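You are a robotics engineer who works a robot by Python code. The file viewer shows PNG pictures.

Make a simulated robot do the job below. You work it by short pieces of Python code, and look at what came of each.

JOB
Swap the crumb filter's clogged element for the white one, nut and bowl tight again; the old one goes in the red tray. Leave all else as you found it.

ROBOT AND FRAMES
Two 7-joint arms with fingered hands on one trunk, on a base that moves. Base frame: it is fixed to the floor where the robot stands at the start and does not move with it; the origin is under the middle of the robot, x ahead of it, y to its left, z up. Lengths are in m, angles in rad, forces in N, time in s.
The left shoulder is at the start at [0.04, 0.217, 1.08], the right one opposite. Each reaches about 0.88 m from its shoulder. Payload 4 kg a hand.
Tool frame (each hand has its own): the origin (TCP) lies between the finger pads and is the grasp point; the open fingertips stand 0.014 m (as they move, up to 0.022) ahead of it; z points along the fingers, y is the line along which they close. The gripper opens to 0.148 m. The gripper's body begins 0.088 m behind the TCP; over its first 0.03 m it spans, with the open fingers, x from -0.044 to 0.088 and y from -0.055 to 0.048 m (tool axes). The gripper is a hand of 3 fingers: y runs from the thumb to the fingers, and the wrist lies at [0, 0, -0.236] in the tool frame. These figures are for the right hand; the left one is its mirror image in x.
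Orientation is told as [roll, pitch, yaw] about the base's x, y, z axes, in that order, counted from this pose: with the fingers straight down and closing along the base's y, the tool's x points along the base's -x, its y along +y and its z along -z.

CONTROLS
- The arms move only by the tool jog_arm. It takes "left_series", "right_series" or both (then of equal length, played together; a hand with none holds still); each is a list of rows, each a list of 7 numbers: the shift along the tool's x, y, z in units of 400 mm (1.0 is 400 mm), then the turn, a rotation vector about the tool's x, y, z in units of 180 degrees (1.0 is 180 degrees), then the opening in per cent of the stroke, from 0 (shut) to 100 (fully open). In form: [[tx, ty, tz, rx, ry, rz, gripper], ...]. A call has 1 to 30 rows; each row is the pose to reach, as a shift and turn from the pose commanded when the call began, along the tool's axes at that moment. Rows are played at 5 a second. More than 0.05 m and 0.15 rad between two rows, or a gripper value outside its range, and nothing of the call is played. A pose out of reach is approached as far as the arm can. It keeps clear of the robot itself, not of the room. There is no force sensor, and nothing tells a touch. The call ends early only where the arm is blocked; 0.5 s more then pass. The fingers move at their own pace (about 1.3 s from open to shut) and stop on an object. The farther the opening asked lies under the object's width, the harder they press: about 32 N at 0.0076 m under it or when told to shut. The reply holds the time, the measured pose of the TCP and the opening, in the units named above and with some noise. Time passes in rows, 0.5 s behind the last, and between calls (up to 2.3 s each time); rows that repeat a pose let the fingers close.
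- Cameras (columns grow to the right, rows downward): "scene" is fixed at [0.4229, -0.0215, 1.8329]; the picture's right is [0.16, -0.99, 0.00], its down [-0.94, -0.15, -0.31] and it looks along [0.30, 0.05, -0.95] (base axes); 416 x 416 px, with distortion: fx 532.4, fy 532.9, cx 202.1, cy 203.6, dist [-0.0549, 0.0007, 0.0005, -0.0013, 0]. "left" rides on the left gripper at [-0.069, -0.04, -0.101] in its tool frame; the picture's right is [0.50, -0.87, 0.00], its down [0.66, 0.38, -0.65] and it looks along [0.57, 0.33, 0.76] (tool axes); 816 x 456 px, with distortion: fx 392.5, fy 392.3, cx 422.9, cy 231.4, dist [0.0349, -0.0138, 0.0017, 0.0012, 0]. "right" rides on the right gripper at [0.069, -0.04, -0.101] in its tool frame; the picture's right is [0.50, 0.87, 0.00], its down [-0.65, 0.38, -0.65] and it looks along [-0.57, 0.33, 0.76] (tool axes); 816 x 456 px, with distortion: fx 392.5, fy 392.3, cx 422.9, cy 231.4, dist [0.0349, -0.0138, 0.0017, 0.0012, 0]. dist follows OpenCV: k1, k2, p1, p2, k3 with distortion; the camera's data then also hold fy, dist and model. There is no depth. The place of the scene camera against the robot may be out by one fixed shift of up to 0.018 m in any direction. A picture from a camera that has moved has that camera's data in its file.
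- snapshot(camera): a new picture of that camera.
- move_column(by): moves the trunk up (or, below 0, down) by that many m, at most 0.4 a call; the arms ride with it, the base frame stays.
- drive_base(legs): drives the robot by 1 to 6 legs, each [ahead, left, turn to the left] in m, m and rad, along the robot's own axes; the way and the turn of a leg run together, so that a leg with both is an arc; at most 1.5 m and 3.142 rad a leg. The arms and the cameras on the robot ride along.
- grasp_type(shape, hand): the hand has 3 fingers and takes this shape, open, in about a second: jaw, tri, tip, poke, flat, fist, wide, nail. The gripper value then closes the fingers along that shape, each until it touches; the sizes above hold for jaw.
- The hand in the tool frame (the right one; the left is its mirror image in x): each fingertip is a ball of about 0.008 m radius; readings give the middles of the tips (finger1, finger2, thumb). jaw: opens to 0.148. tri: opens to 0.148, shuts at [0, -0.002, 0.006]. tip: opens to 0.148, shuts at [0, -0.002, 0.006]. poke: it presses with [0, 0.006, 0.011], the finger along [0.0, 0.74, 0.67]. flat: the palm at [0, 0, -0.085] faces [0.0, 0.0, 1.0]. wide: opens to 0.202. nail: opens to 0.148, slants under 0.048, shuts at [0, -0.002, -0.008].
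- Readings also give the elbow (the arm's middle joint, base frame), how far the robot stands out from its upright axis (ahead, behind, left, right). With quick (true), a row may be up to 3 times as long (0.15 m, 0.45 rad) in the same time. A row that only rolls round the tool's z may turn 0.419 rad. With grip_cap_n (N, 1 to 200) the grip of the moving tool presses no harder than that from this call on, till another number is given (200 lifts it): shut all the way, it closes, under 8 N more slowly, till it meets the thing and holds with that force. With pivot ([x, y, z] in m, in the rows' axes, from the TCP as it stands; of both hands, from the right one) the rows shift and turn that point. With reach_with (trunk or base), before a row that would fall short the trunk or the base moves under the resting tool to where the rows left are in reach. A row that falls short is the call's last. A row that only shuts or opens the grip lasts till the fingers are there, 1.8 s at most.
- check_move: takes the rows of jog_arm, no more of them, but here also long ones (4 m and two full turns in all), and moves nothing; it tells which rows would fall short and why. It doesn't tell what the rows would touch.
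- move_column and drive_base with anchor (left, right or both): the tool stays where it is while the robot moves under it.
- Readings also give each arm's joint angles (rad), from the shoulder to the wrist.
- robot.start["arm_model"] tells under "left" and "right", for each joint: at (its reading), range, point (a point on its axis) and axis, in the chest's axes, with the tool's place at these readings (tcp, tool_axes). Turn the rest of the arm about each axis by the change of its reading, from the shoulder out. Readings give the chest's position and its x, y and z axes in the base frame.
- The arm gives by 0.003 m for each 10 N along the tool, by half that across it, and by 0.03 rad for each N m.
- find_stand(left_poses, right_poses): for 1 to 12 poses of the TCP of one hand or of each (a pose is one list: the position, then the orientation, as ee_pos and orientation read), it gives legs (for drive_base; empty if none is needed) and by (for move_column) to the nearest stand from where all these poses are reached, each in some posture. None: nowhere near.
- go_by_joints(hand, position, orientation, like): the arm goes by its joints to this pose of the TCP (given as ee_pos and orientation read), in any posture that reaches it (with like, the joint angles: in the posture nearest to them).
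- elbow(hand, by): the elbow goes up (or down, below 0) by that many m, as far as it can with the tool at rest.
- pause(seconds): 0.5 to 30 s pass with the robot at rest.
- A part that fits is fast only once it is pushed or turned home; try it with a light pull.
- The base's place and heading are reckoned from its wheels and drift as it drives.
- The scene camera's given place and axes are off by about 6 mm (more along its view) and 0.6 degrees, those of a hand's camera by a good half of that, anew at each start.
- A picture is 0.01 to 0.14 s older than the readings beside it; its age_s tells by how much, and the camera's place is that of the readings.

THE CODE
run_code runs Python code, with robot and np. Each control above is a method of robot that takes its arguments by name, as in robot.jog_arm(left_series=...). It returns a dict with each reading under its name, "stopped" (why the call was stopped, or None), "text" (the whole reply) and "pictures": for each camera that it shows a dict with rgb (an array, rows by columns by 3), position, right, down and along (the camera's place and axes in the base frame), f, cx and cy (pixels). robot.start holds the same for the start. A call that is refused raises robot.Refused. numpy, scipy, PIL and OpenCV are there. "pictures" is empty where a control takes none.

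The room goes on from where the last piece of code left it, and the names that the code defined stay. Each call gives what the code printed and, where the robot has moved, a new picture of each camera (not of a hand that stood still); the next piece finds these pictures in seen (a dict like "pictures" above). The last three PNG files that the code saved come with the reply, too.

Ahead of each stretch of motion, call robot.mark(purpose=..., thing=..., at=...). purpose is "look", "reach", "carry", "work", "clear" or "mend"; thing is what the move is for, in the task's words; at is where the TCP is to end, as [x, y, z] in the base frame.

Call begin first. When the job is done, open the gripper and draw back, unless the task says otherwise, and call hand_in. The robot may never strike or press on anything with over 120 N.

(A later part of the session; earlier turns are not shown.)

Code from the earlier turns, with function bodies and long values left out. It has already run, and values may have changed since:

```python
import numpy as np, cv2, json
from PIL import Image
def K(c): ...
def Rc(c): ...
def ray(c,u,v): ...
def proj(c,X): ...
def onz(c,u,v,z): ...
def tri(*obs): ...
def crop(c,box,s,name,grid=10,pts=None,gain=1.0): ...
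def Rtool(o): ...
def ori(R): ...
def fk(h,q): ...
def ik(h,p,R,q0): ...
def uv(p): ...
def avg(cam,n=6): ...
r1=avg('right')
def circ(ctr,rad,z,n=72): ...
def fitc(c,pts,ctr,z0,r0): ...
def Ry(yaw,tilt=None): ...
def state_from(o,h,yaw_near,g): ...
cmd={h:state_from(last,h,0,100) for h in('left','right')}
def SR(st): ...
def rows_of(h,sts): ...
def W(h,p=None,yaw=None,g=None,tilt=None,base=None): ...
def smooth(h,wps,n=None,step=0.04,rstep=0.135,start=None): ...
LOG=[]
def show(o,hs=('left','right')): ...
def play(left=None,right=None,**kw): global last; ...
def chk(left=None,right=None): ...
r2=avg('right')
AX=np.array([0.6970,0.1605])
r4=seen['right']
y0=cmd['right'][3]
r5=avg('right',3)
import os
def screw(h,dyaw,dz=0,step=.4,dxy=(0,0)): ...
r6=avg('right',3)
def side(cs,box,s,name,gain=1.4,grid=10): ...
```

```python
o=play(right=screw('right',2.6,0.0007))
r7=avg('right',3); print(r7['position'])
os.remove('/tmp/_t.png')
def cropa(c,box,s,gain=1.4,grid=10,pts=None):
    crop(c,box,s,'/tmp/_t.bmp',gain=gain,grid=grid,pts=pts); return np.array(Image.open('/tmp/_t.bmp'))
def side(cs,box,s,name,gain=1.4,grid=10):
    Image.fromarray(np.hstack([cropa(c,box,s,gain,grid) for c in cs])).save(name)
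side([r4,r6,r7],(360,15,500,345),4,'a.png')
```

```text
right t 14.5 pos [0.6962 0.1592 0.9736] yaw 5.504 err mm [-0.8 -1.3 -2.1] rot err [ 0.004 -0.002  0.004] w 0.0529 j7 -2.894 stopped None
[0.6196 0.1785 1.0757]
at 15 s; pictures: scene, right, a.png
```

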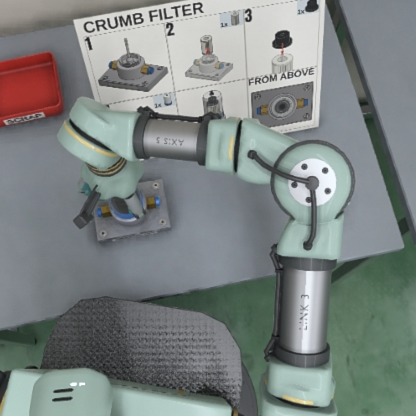

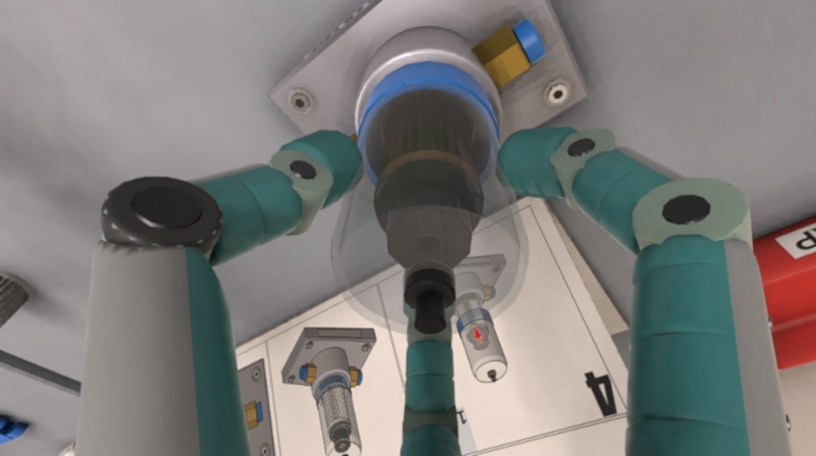

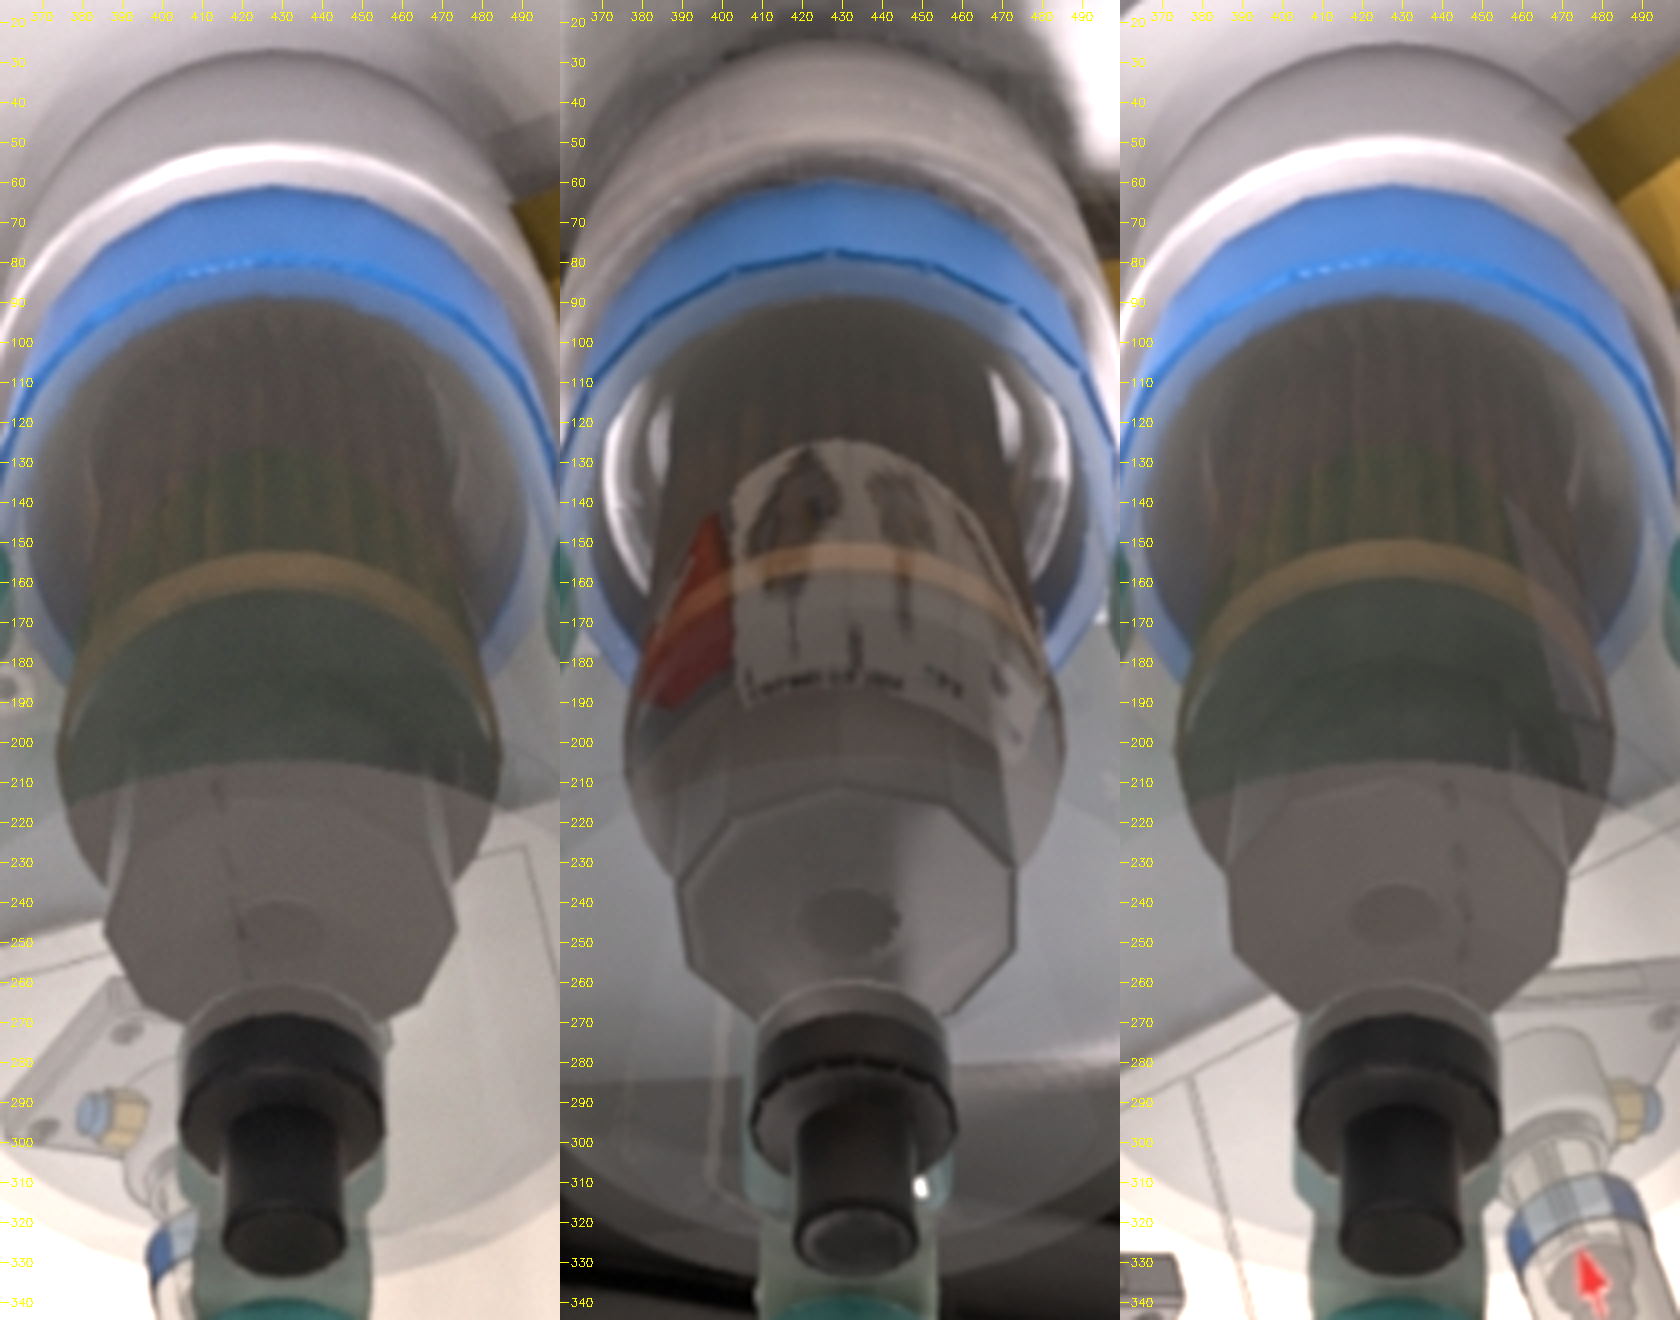

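```python
o=play(right=[W('right',[*AX,0.9785])])
r8=avg('right',3); print(r8['position'])
side([r7,r8],(360,15,500,345),4,'a.png')
```

```text
right t 15.0 pos [0.6961 0.1592 0.9738] yaw 5.506 err mm [-0.9 -1.3 -4.7] rot err [ 0.006 -0.004  0.003] w 0.0529 j7 -2.894 stopped None
[0.6195 0.1784 1.0759]
at 15 s; pictures: scene, a.png
```

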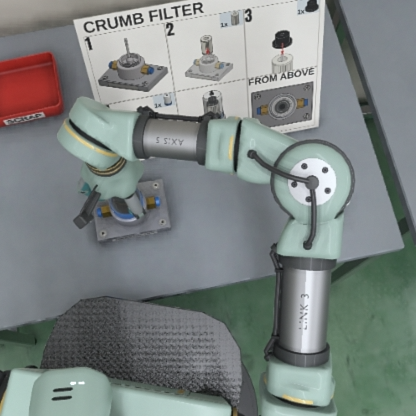

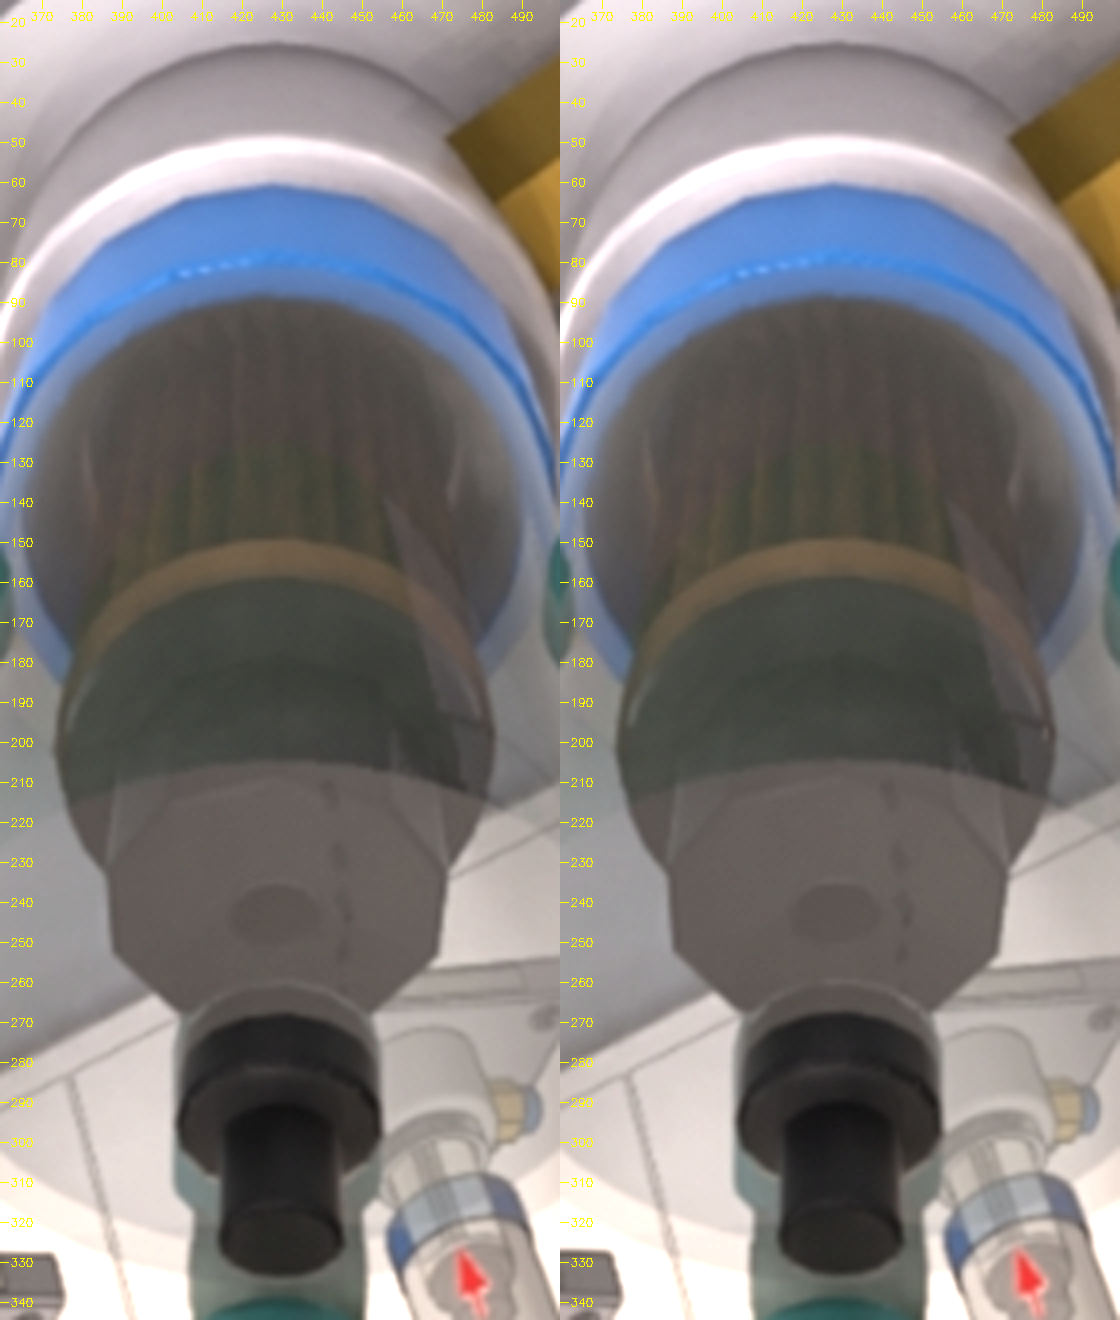

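```python
def regrip(h,dyaw,z,gopen,gshut=0,**kw):
    st=W(h,g=gopen); st[2]=z
    play(**{h:[st]},**kw)
    rows=screw(h,dyaw)
    o=play(**{h:rows+[W(h,g=gshut,base=rows[-1])]},**kw)
    return o
o=regrip('right',-5.85,0.974,47)
print(o['right_fingertips'])
o=play(right=screw('right',2.9,0.004))
r9=avg('right',3); print(r9['position'])
side([r8,r9],(360,15,500,345),4,'a.png')
```

```text
right t 15.8 pos [0.6966 0.1597 0.9745] yaw 5.503 err mm [-0.4 -0.8  0.5] rot err [ 0.003 -0.     0.001] w 0.0613 j7 -2.894 stopped None
right t 21.7 pos [0.6952 0.1594 0.9736] yaw -0.349 err mm [-1.8 -1.1 -0.4] rot err [ 0.001 -0.005  0.002] w 0.0541 j7 2.861 stopped None
[[0.0285, 0.0156, 0.0055], [-0.0295, 0.0171, 0.005], [0.0002, -0.0338, 0.0049]]
right t 24.0 pos [0.6967 0.1575 0.9755] yaw 2.549 err mm [-0.3 -3.  -2.5] rot err [-0.001 -0.003  0.001] w 0.0538 j7 0.044 stopped None
[0.776  0.1517 1.0758]
at 24 s; pictures: scene, right, a.png
```

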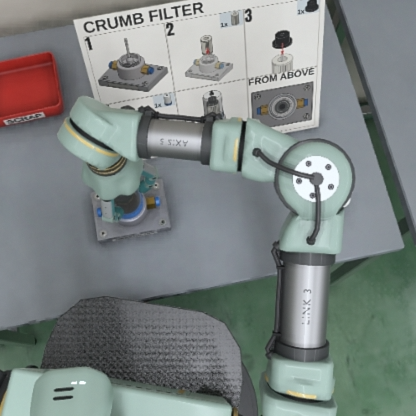

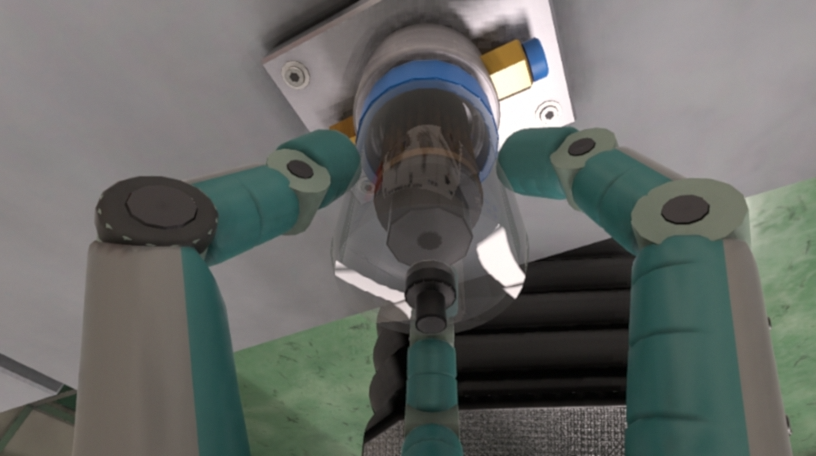

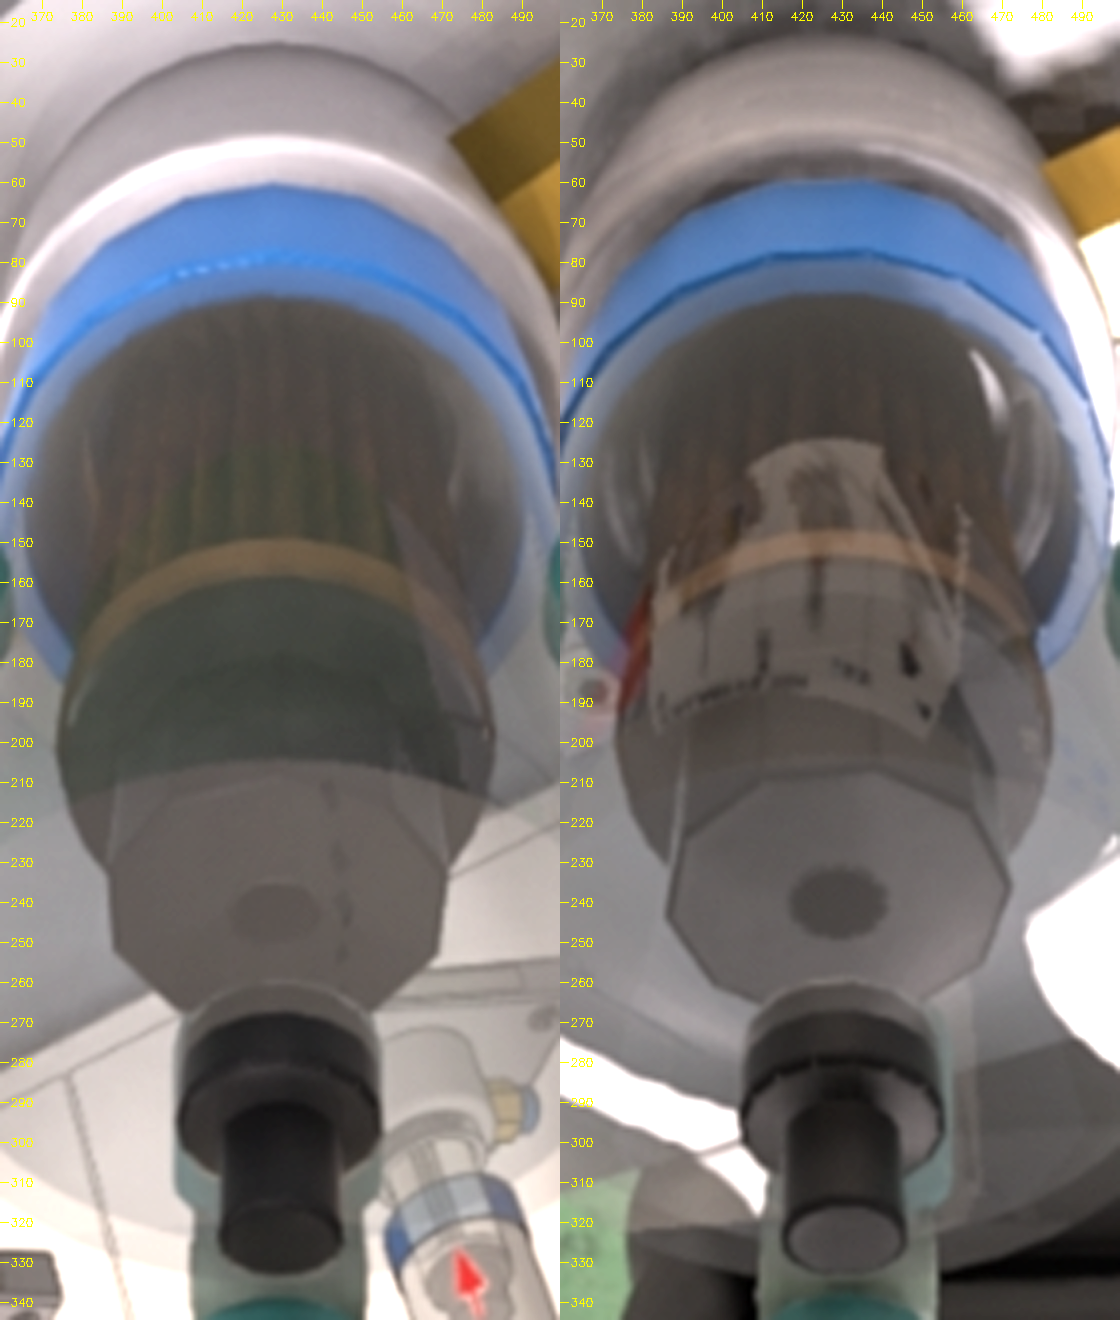

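```python
o=play(right=screw('right',2.95,0.0015))
r10=avg('right',3); print(r10['position'])
side([r9,r10],(360,15,500,345),4,'a.png')
```

```text
right t 26.4 pos [0.6962 0.1594 0.9755] yaw 5.503 err mm [-0.8 -1.1 -4. ] rot err [0.003 0.003 0.   ] w 0.0536 j7 -2.892 stopped None
[0.6199 0.1786 1.0771]
at 26 s; pictures: scene, right, a.png
```

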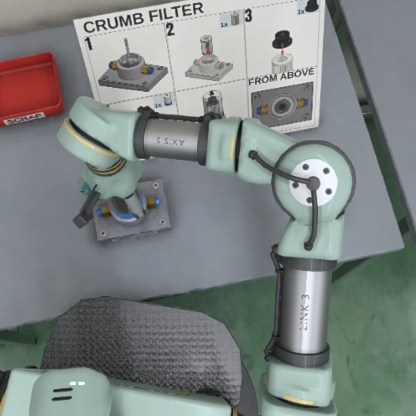

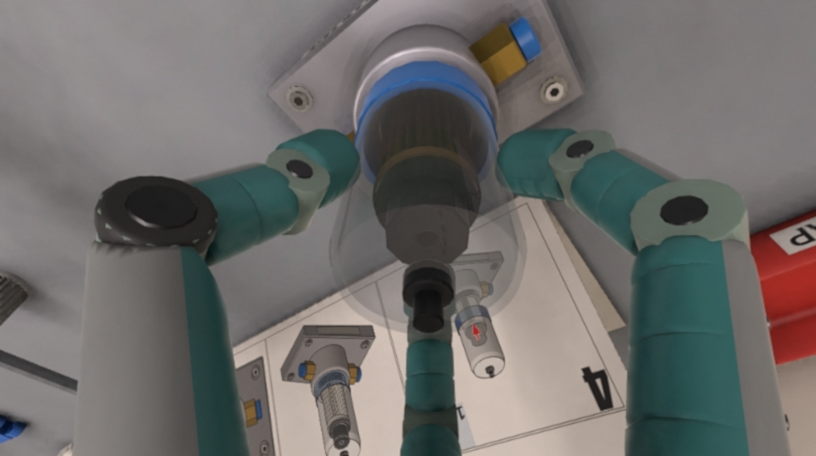

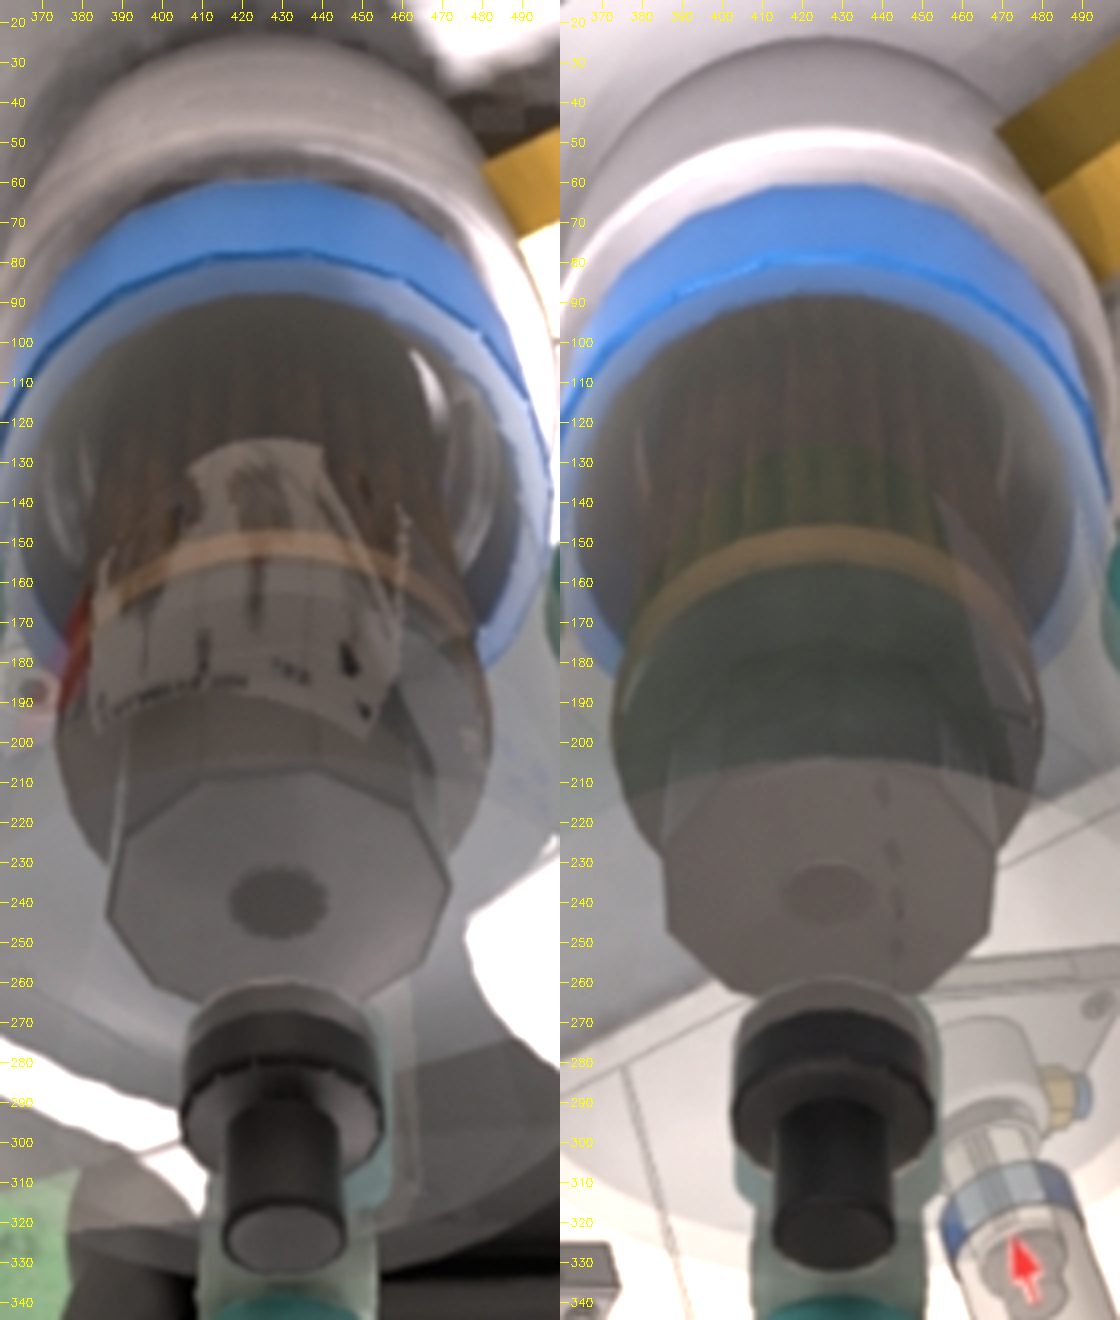

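```python
o=regrip('right',-5.85,0.9757,47)
o=play(right=screw('right',2.0,0.0045))
r11=avg('right',3); print(r11['position'])
side([r10,r11],(360,15,500,345),4,'a.png')
```

```text
right t 27.2 pos [0.6972 0.16   0.9773] yaw 5.503 err mm [ 0.2 -0.5  1.6] rot err [ 0.003  0.003 -0.003] w 0.0638 j7 -2.894 stopped None
right t 32.3 pos [0.6967 0.1617 0.9748] yaw -0.349 err mm [-0.3  1.2 -0.9] rot err [ 0.001 -0.001  0.003] w 0.0555 j7 2.859 stopped None
right t 34.1 pos [0.695  0.1569 0.976 ] yaw 1.654 err mm [-2.  -3.6 -4.2] rot err [ 0.004 -0.006 -0.   ] w 0.0552 j7 0.927 stopped None
[0.7398 0.0921 1.0786]
at 34 s; pictures: scene, right, a.png
```

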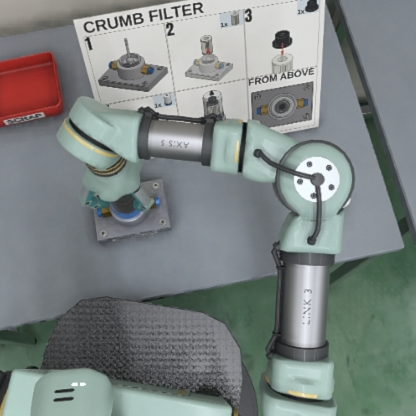

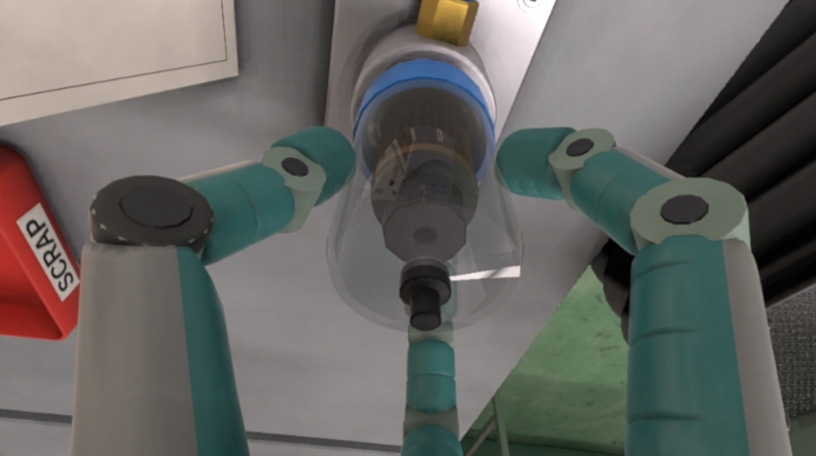

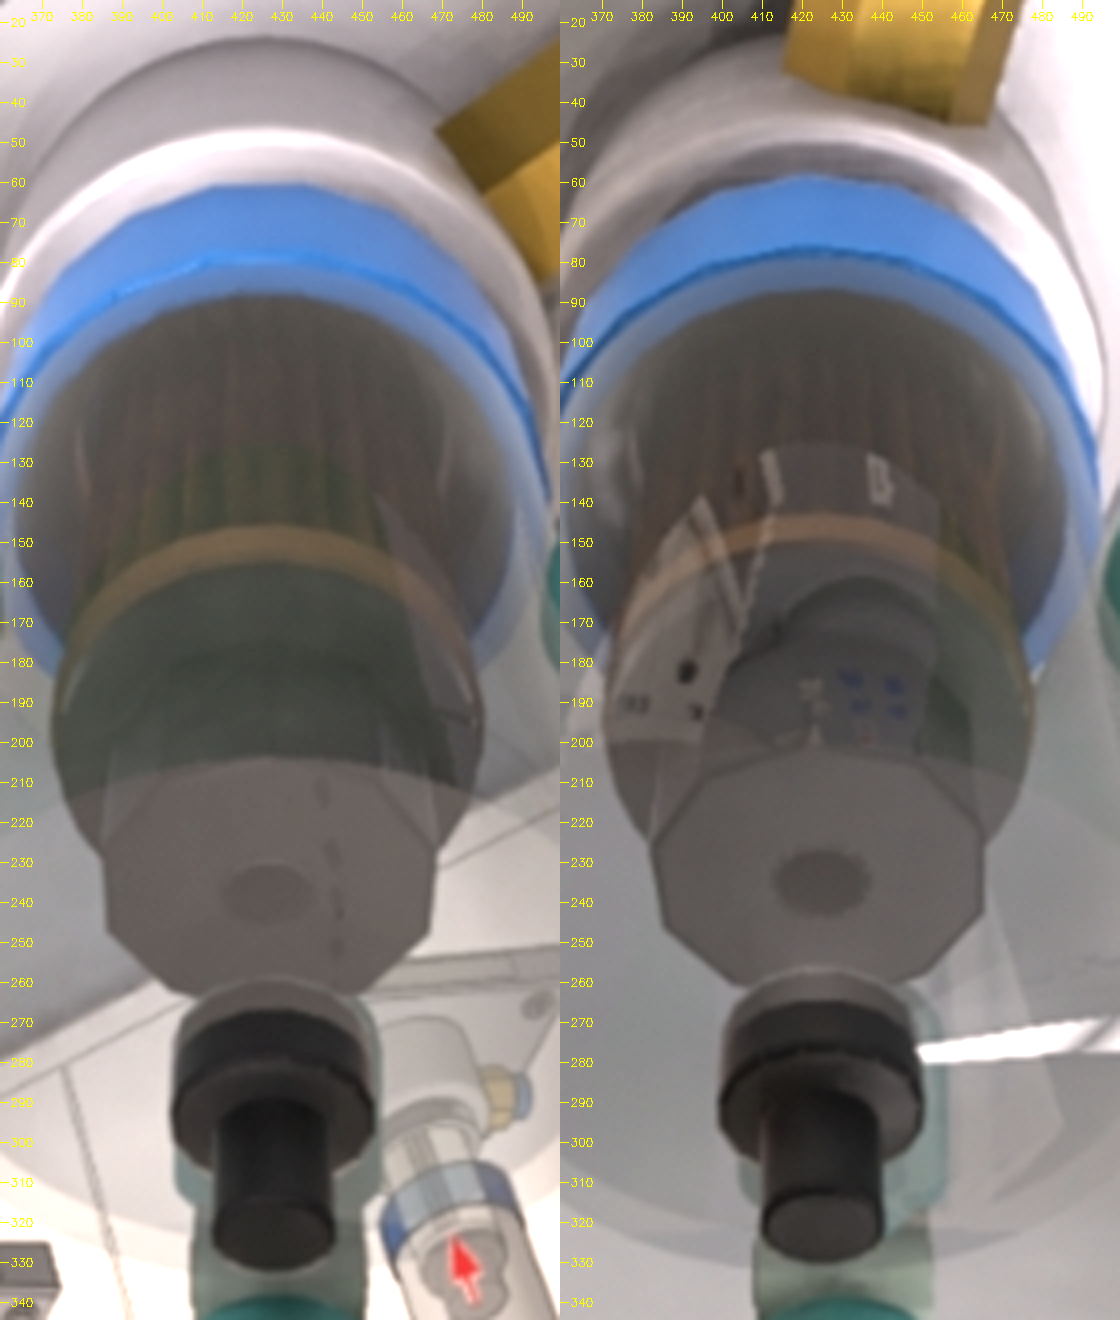

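```python
def tipctr(o,h):
    T=np.array(o[h+'_fingertips']); A=2*(T[1:,:2]-T[0,:2]); b=(T[1:,:2]**2).sum(1)-(T[0,:2]**2).sum(); c=np.linalg.solve(A,b)
    ct=np.r_[c,T[:,2].mean()]
    return ct,np.linalg.norm(T[0,:2]-c),np.array(o[h+'_ee_pos'])+Rtool(o[h+'_orientation'])@ct
for t,c,d in LOG:
    if 'right' in c and c['right'][6]==0:
        ct,rad,w=tipctr(d,'right'); print(t,(ct*1000).round(1),round(rad,4),w.round(4))
o=play(right=screw('right',2.0,0.0008))
r12=avg('right',3); print(r12['position'])
side([r11,r12],(360,15,500,345),4,'a.png')
```

```text
9.0 [-0.7  0.2  5.1] 0.0332 [0.6959 0.1585 0.9672]
10.6 [-0.7  0.2  5.1] 0.0332 [0.6954 0.159  0.9674]
12.5 [-0.7  0.3  5.3] 0.0333 [0.6957 0.1593 0.9673]
14.5 [-0.7  0.3  4.8] 0.0333 [0.6969 0.1589 0.9688]
15.0 [-0.7  0.3  4.8] 0.0333 [0.6968 0.1589 0.969 ]
21.7 [-0.9 -0.3  5.1] 0.0335 [0.6959 0.1587 0.9685]
24.0 [-0.6 -0.3  5.3] 0.0335 [0.6964 0.158  0.9702]
26.4 [-0.2 -0.5  5.5] 0.0333 [0.696  0.1589 0.97  ]
32.3 [-0.4 -2.9  5.3] 0.0335 [0.6961 0.1588 0.9695]
34.1 [-0.4 -1.9  5.2] 0.0329 [0.6968 0.1574 0.9708]
right t 35.9 pos [0.6977 0.1588 0.9775] yaw 3.651 err mm [ 0.7 -1.7 -3.5] rot err [ 0.001 -0.008  0.   ] w 0.0544 j7 -1.056 stopped None
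[0.7391 0.228  1.0785]
at 36 s; pictures: scene, right, a.png
```

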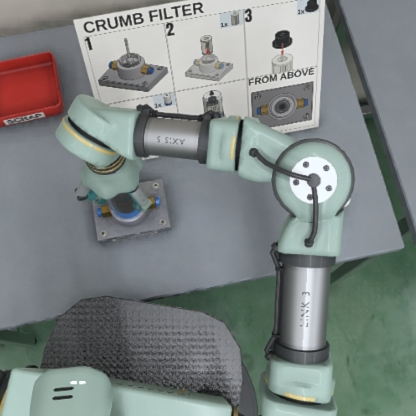

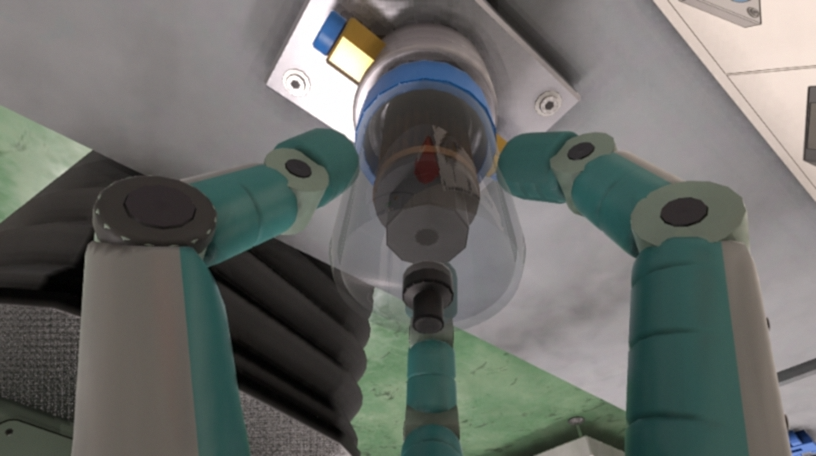

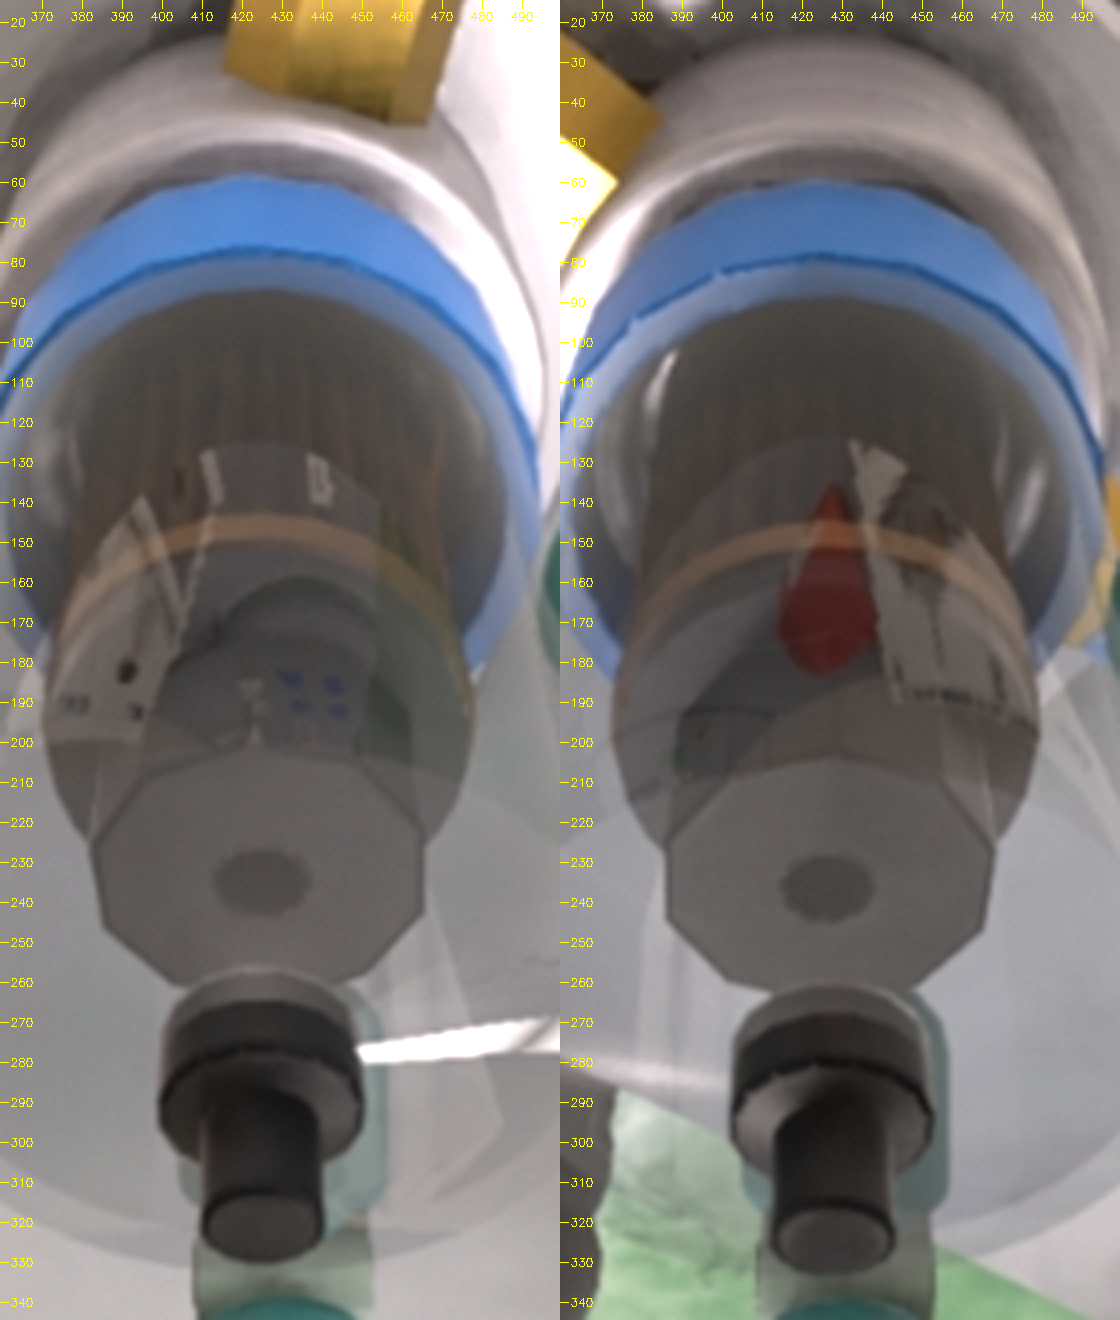

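```python
AXR=np.array([0.6965,0.1590])
o=play(right=screw('right',1.85,0.0007,dxy=AXR-cmd['right'][:2]))
r13=avg('right',3); print(r13['position'],tipctr(o,'right'))
side([r10,r13],(360,15,500,345),4,'a.png')
```

```text
right t 37.6 pos [0.6966 0.1604 0.9778] yaw 5.505 err mm [ 0.1  1.4 -3.9] rot err [ 0.005  0.004 -0.004] w 0.0544 j7 -2.892 stopped None
[0.6205 0.1779 1.0796] (array([ 0.00023235, -0.00036437,  0.00526667]), np.float64(0.03334866997364146), array([0.69619725, 0.16032229, 0.97253158]))
at 38 s; pictures: scene, right, a.png
```

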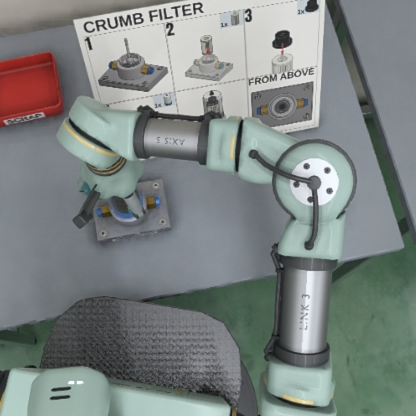

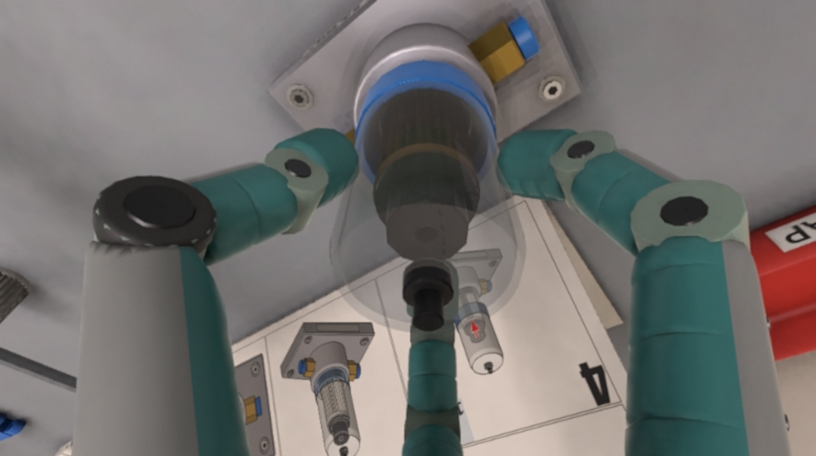

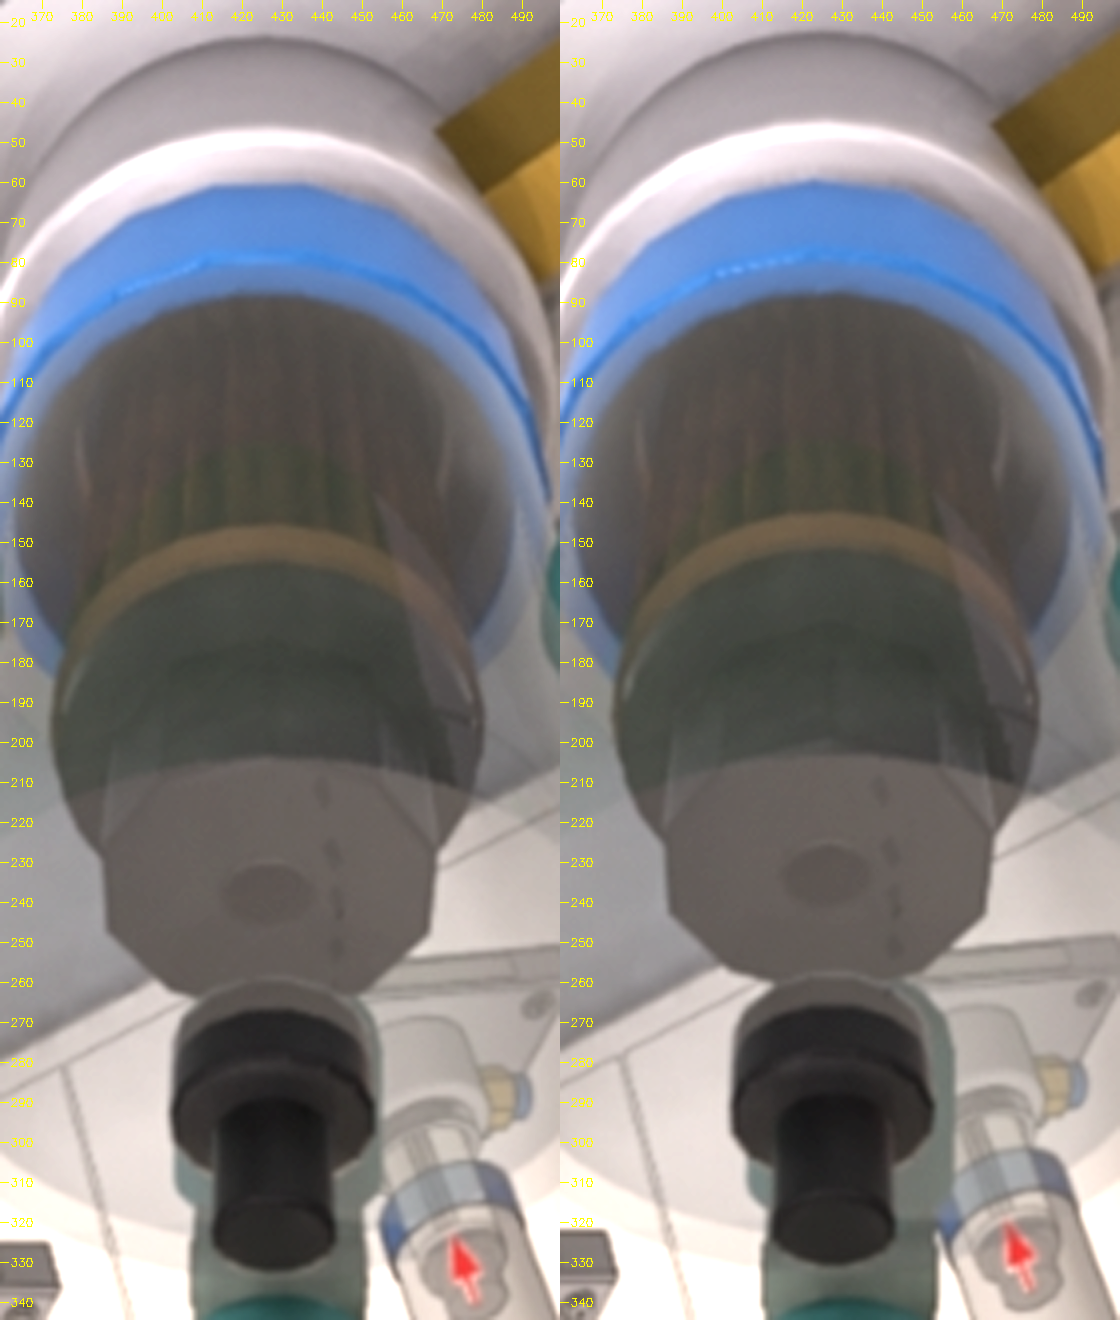

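```python
o=regrip('right',-5.85,0.9776,47)
print(tipctr(o,'right'))
o=play(right=screw('right',2.6,0.005))
r14=avg('right',3); print(r14['position'],tipctr(o,'right'))
side([r13,r14],(360,15,500,345),4,'a.png')
```

```text
right t 39.1 pos [0.697 0.158 0.979] yaw 5.502 err mm [ 0.5 -1.   1.4] rot err [ 0.002 -0.001 -0.001] w 0.0687 j7 -2.894 stopped None
right t 43.9 pos [0.6947 0.1581 0.9764] yaw -0.347 err mm [-1.8 -0.9 -1.2] rot err [ 0.003 -0.001  0.005] w 0.0524 j7 2.854 stopped None
(array([-0.00053012,  0.00167164,  0.00513333]), np.float64(0.03318763018693854), array([0.69574244, 0.15948422, 0.9712596 ]))
right t 46.1 pos [0.6951 0.1587 0.9827] yaw 2.255 err mm [-1.4 -0.3  0.1] rot err [0.005 0.    0.   ] w 0.0527 j7 0.33 stopped None
[0.7697 0.1304 1.0834] (array([-0.00120913,  0.0021258 ,  0.00476667]), np.float64(0.033451430852001265), array([0.69268843, 0.15829335, 0.97793333]))
at 46 s; pictures: scene, right, a.png
```

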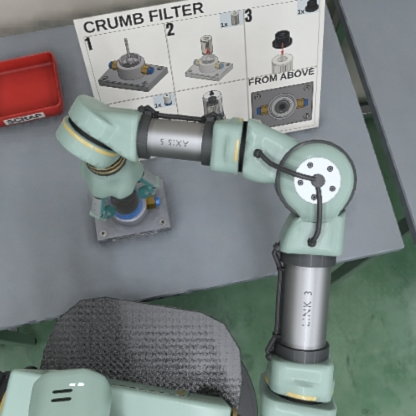

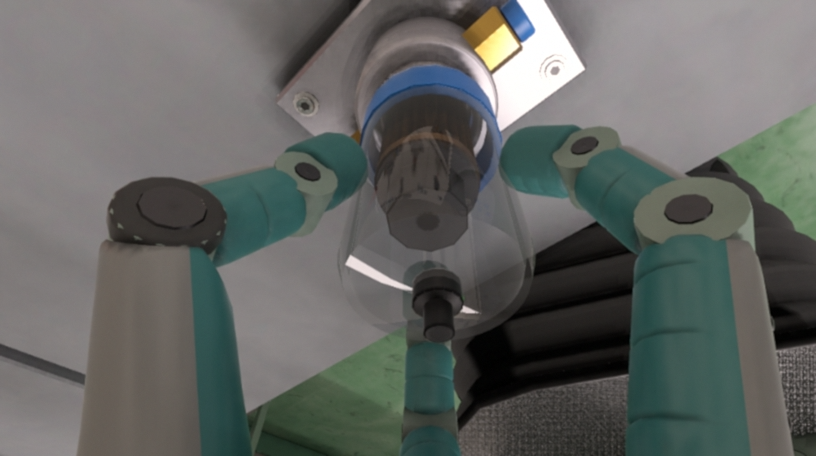

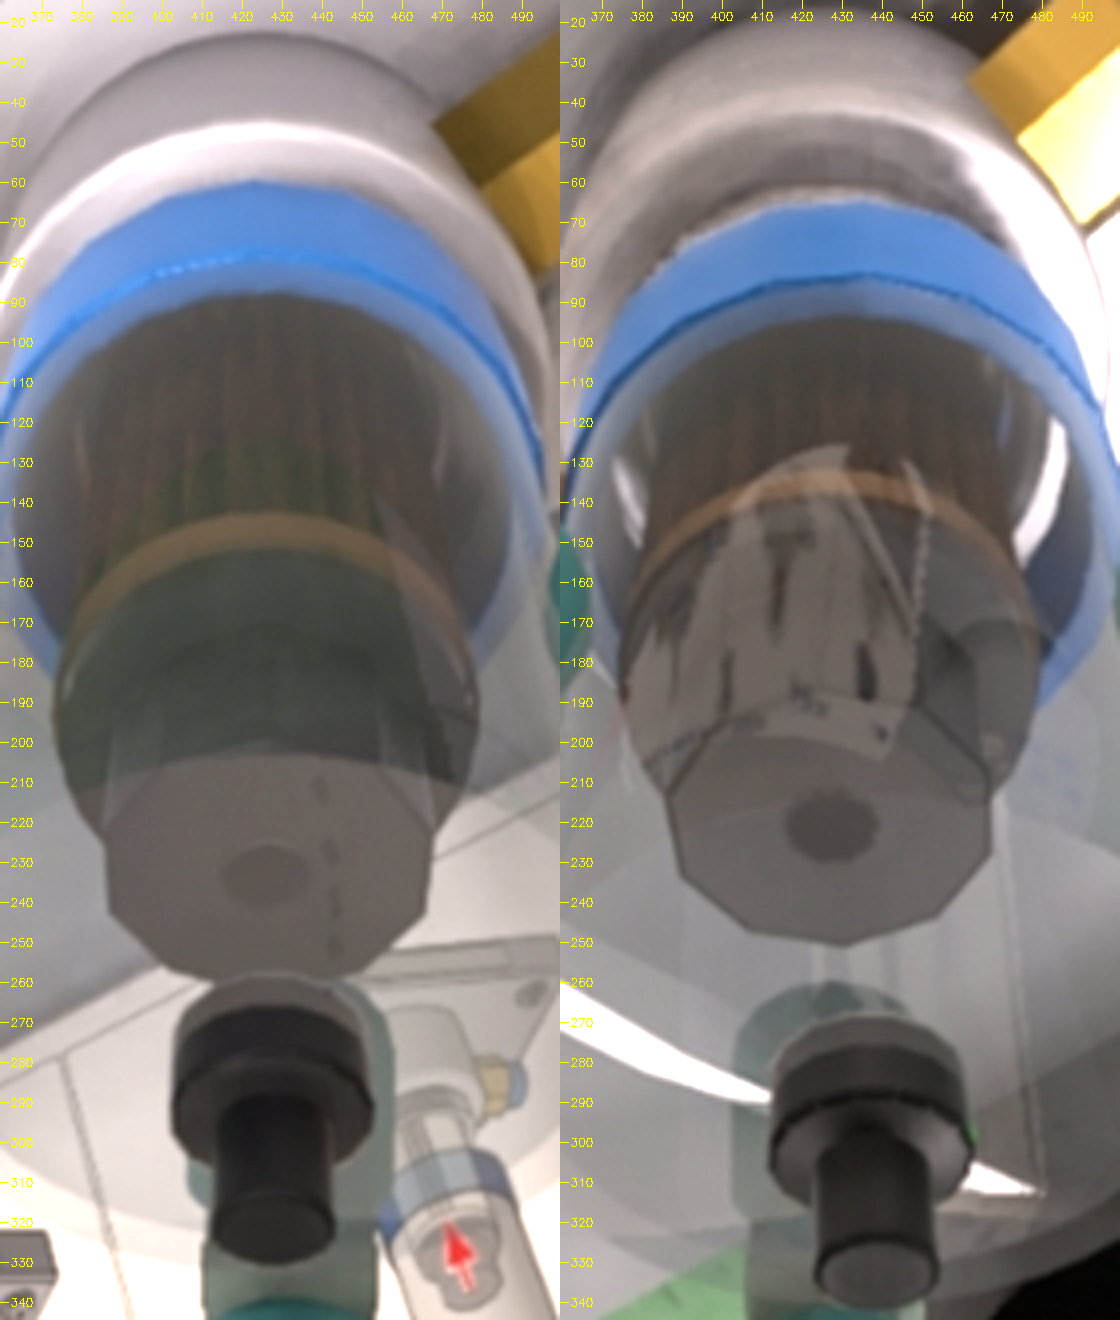

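```python
Image.fromarray(np.hstack([cropa(r1,(490,170,530,210),12,1.0,5),cropa(r2,(440,145,480,185),12,1.0,5),cropa(r11,(215,55,255,95),12,1.0,5)])).save('a.png')
Image.fromarray(np.hstack([cropa(r1,(450,25,490,65),12,1.5,5),cropa(r1,(580,45,620,85),12,1.5,5),cropa(r4,(245,20,285,60),12,1.5,5)])).save('b.png')
```

```text
at 46 s; pictures: a.png, b.png
```

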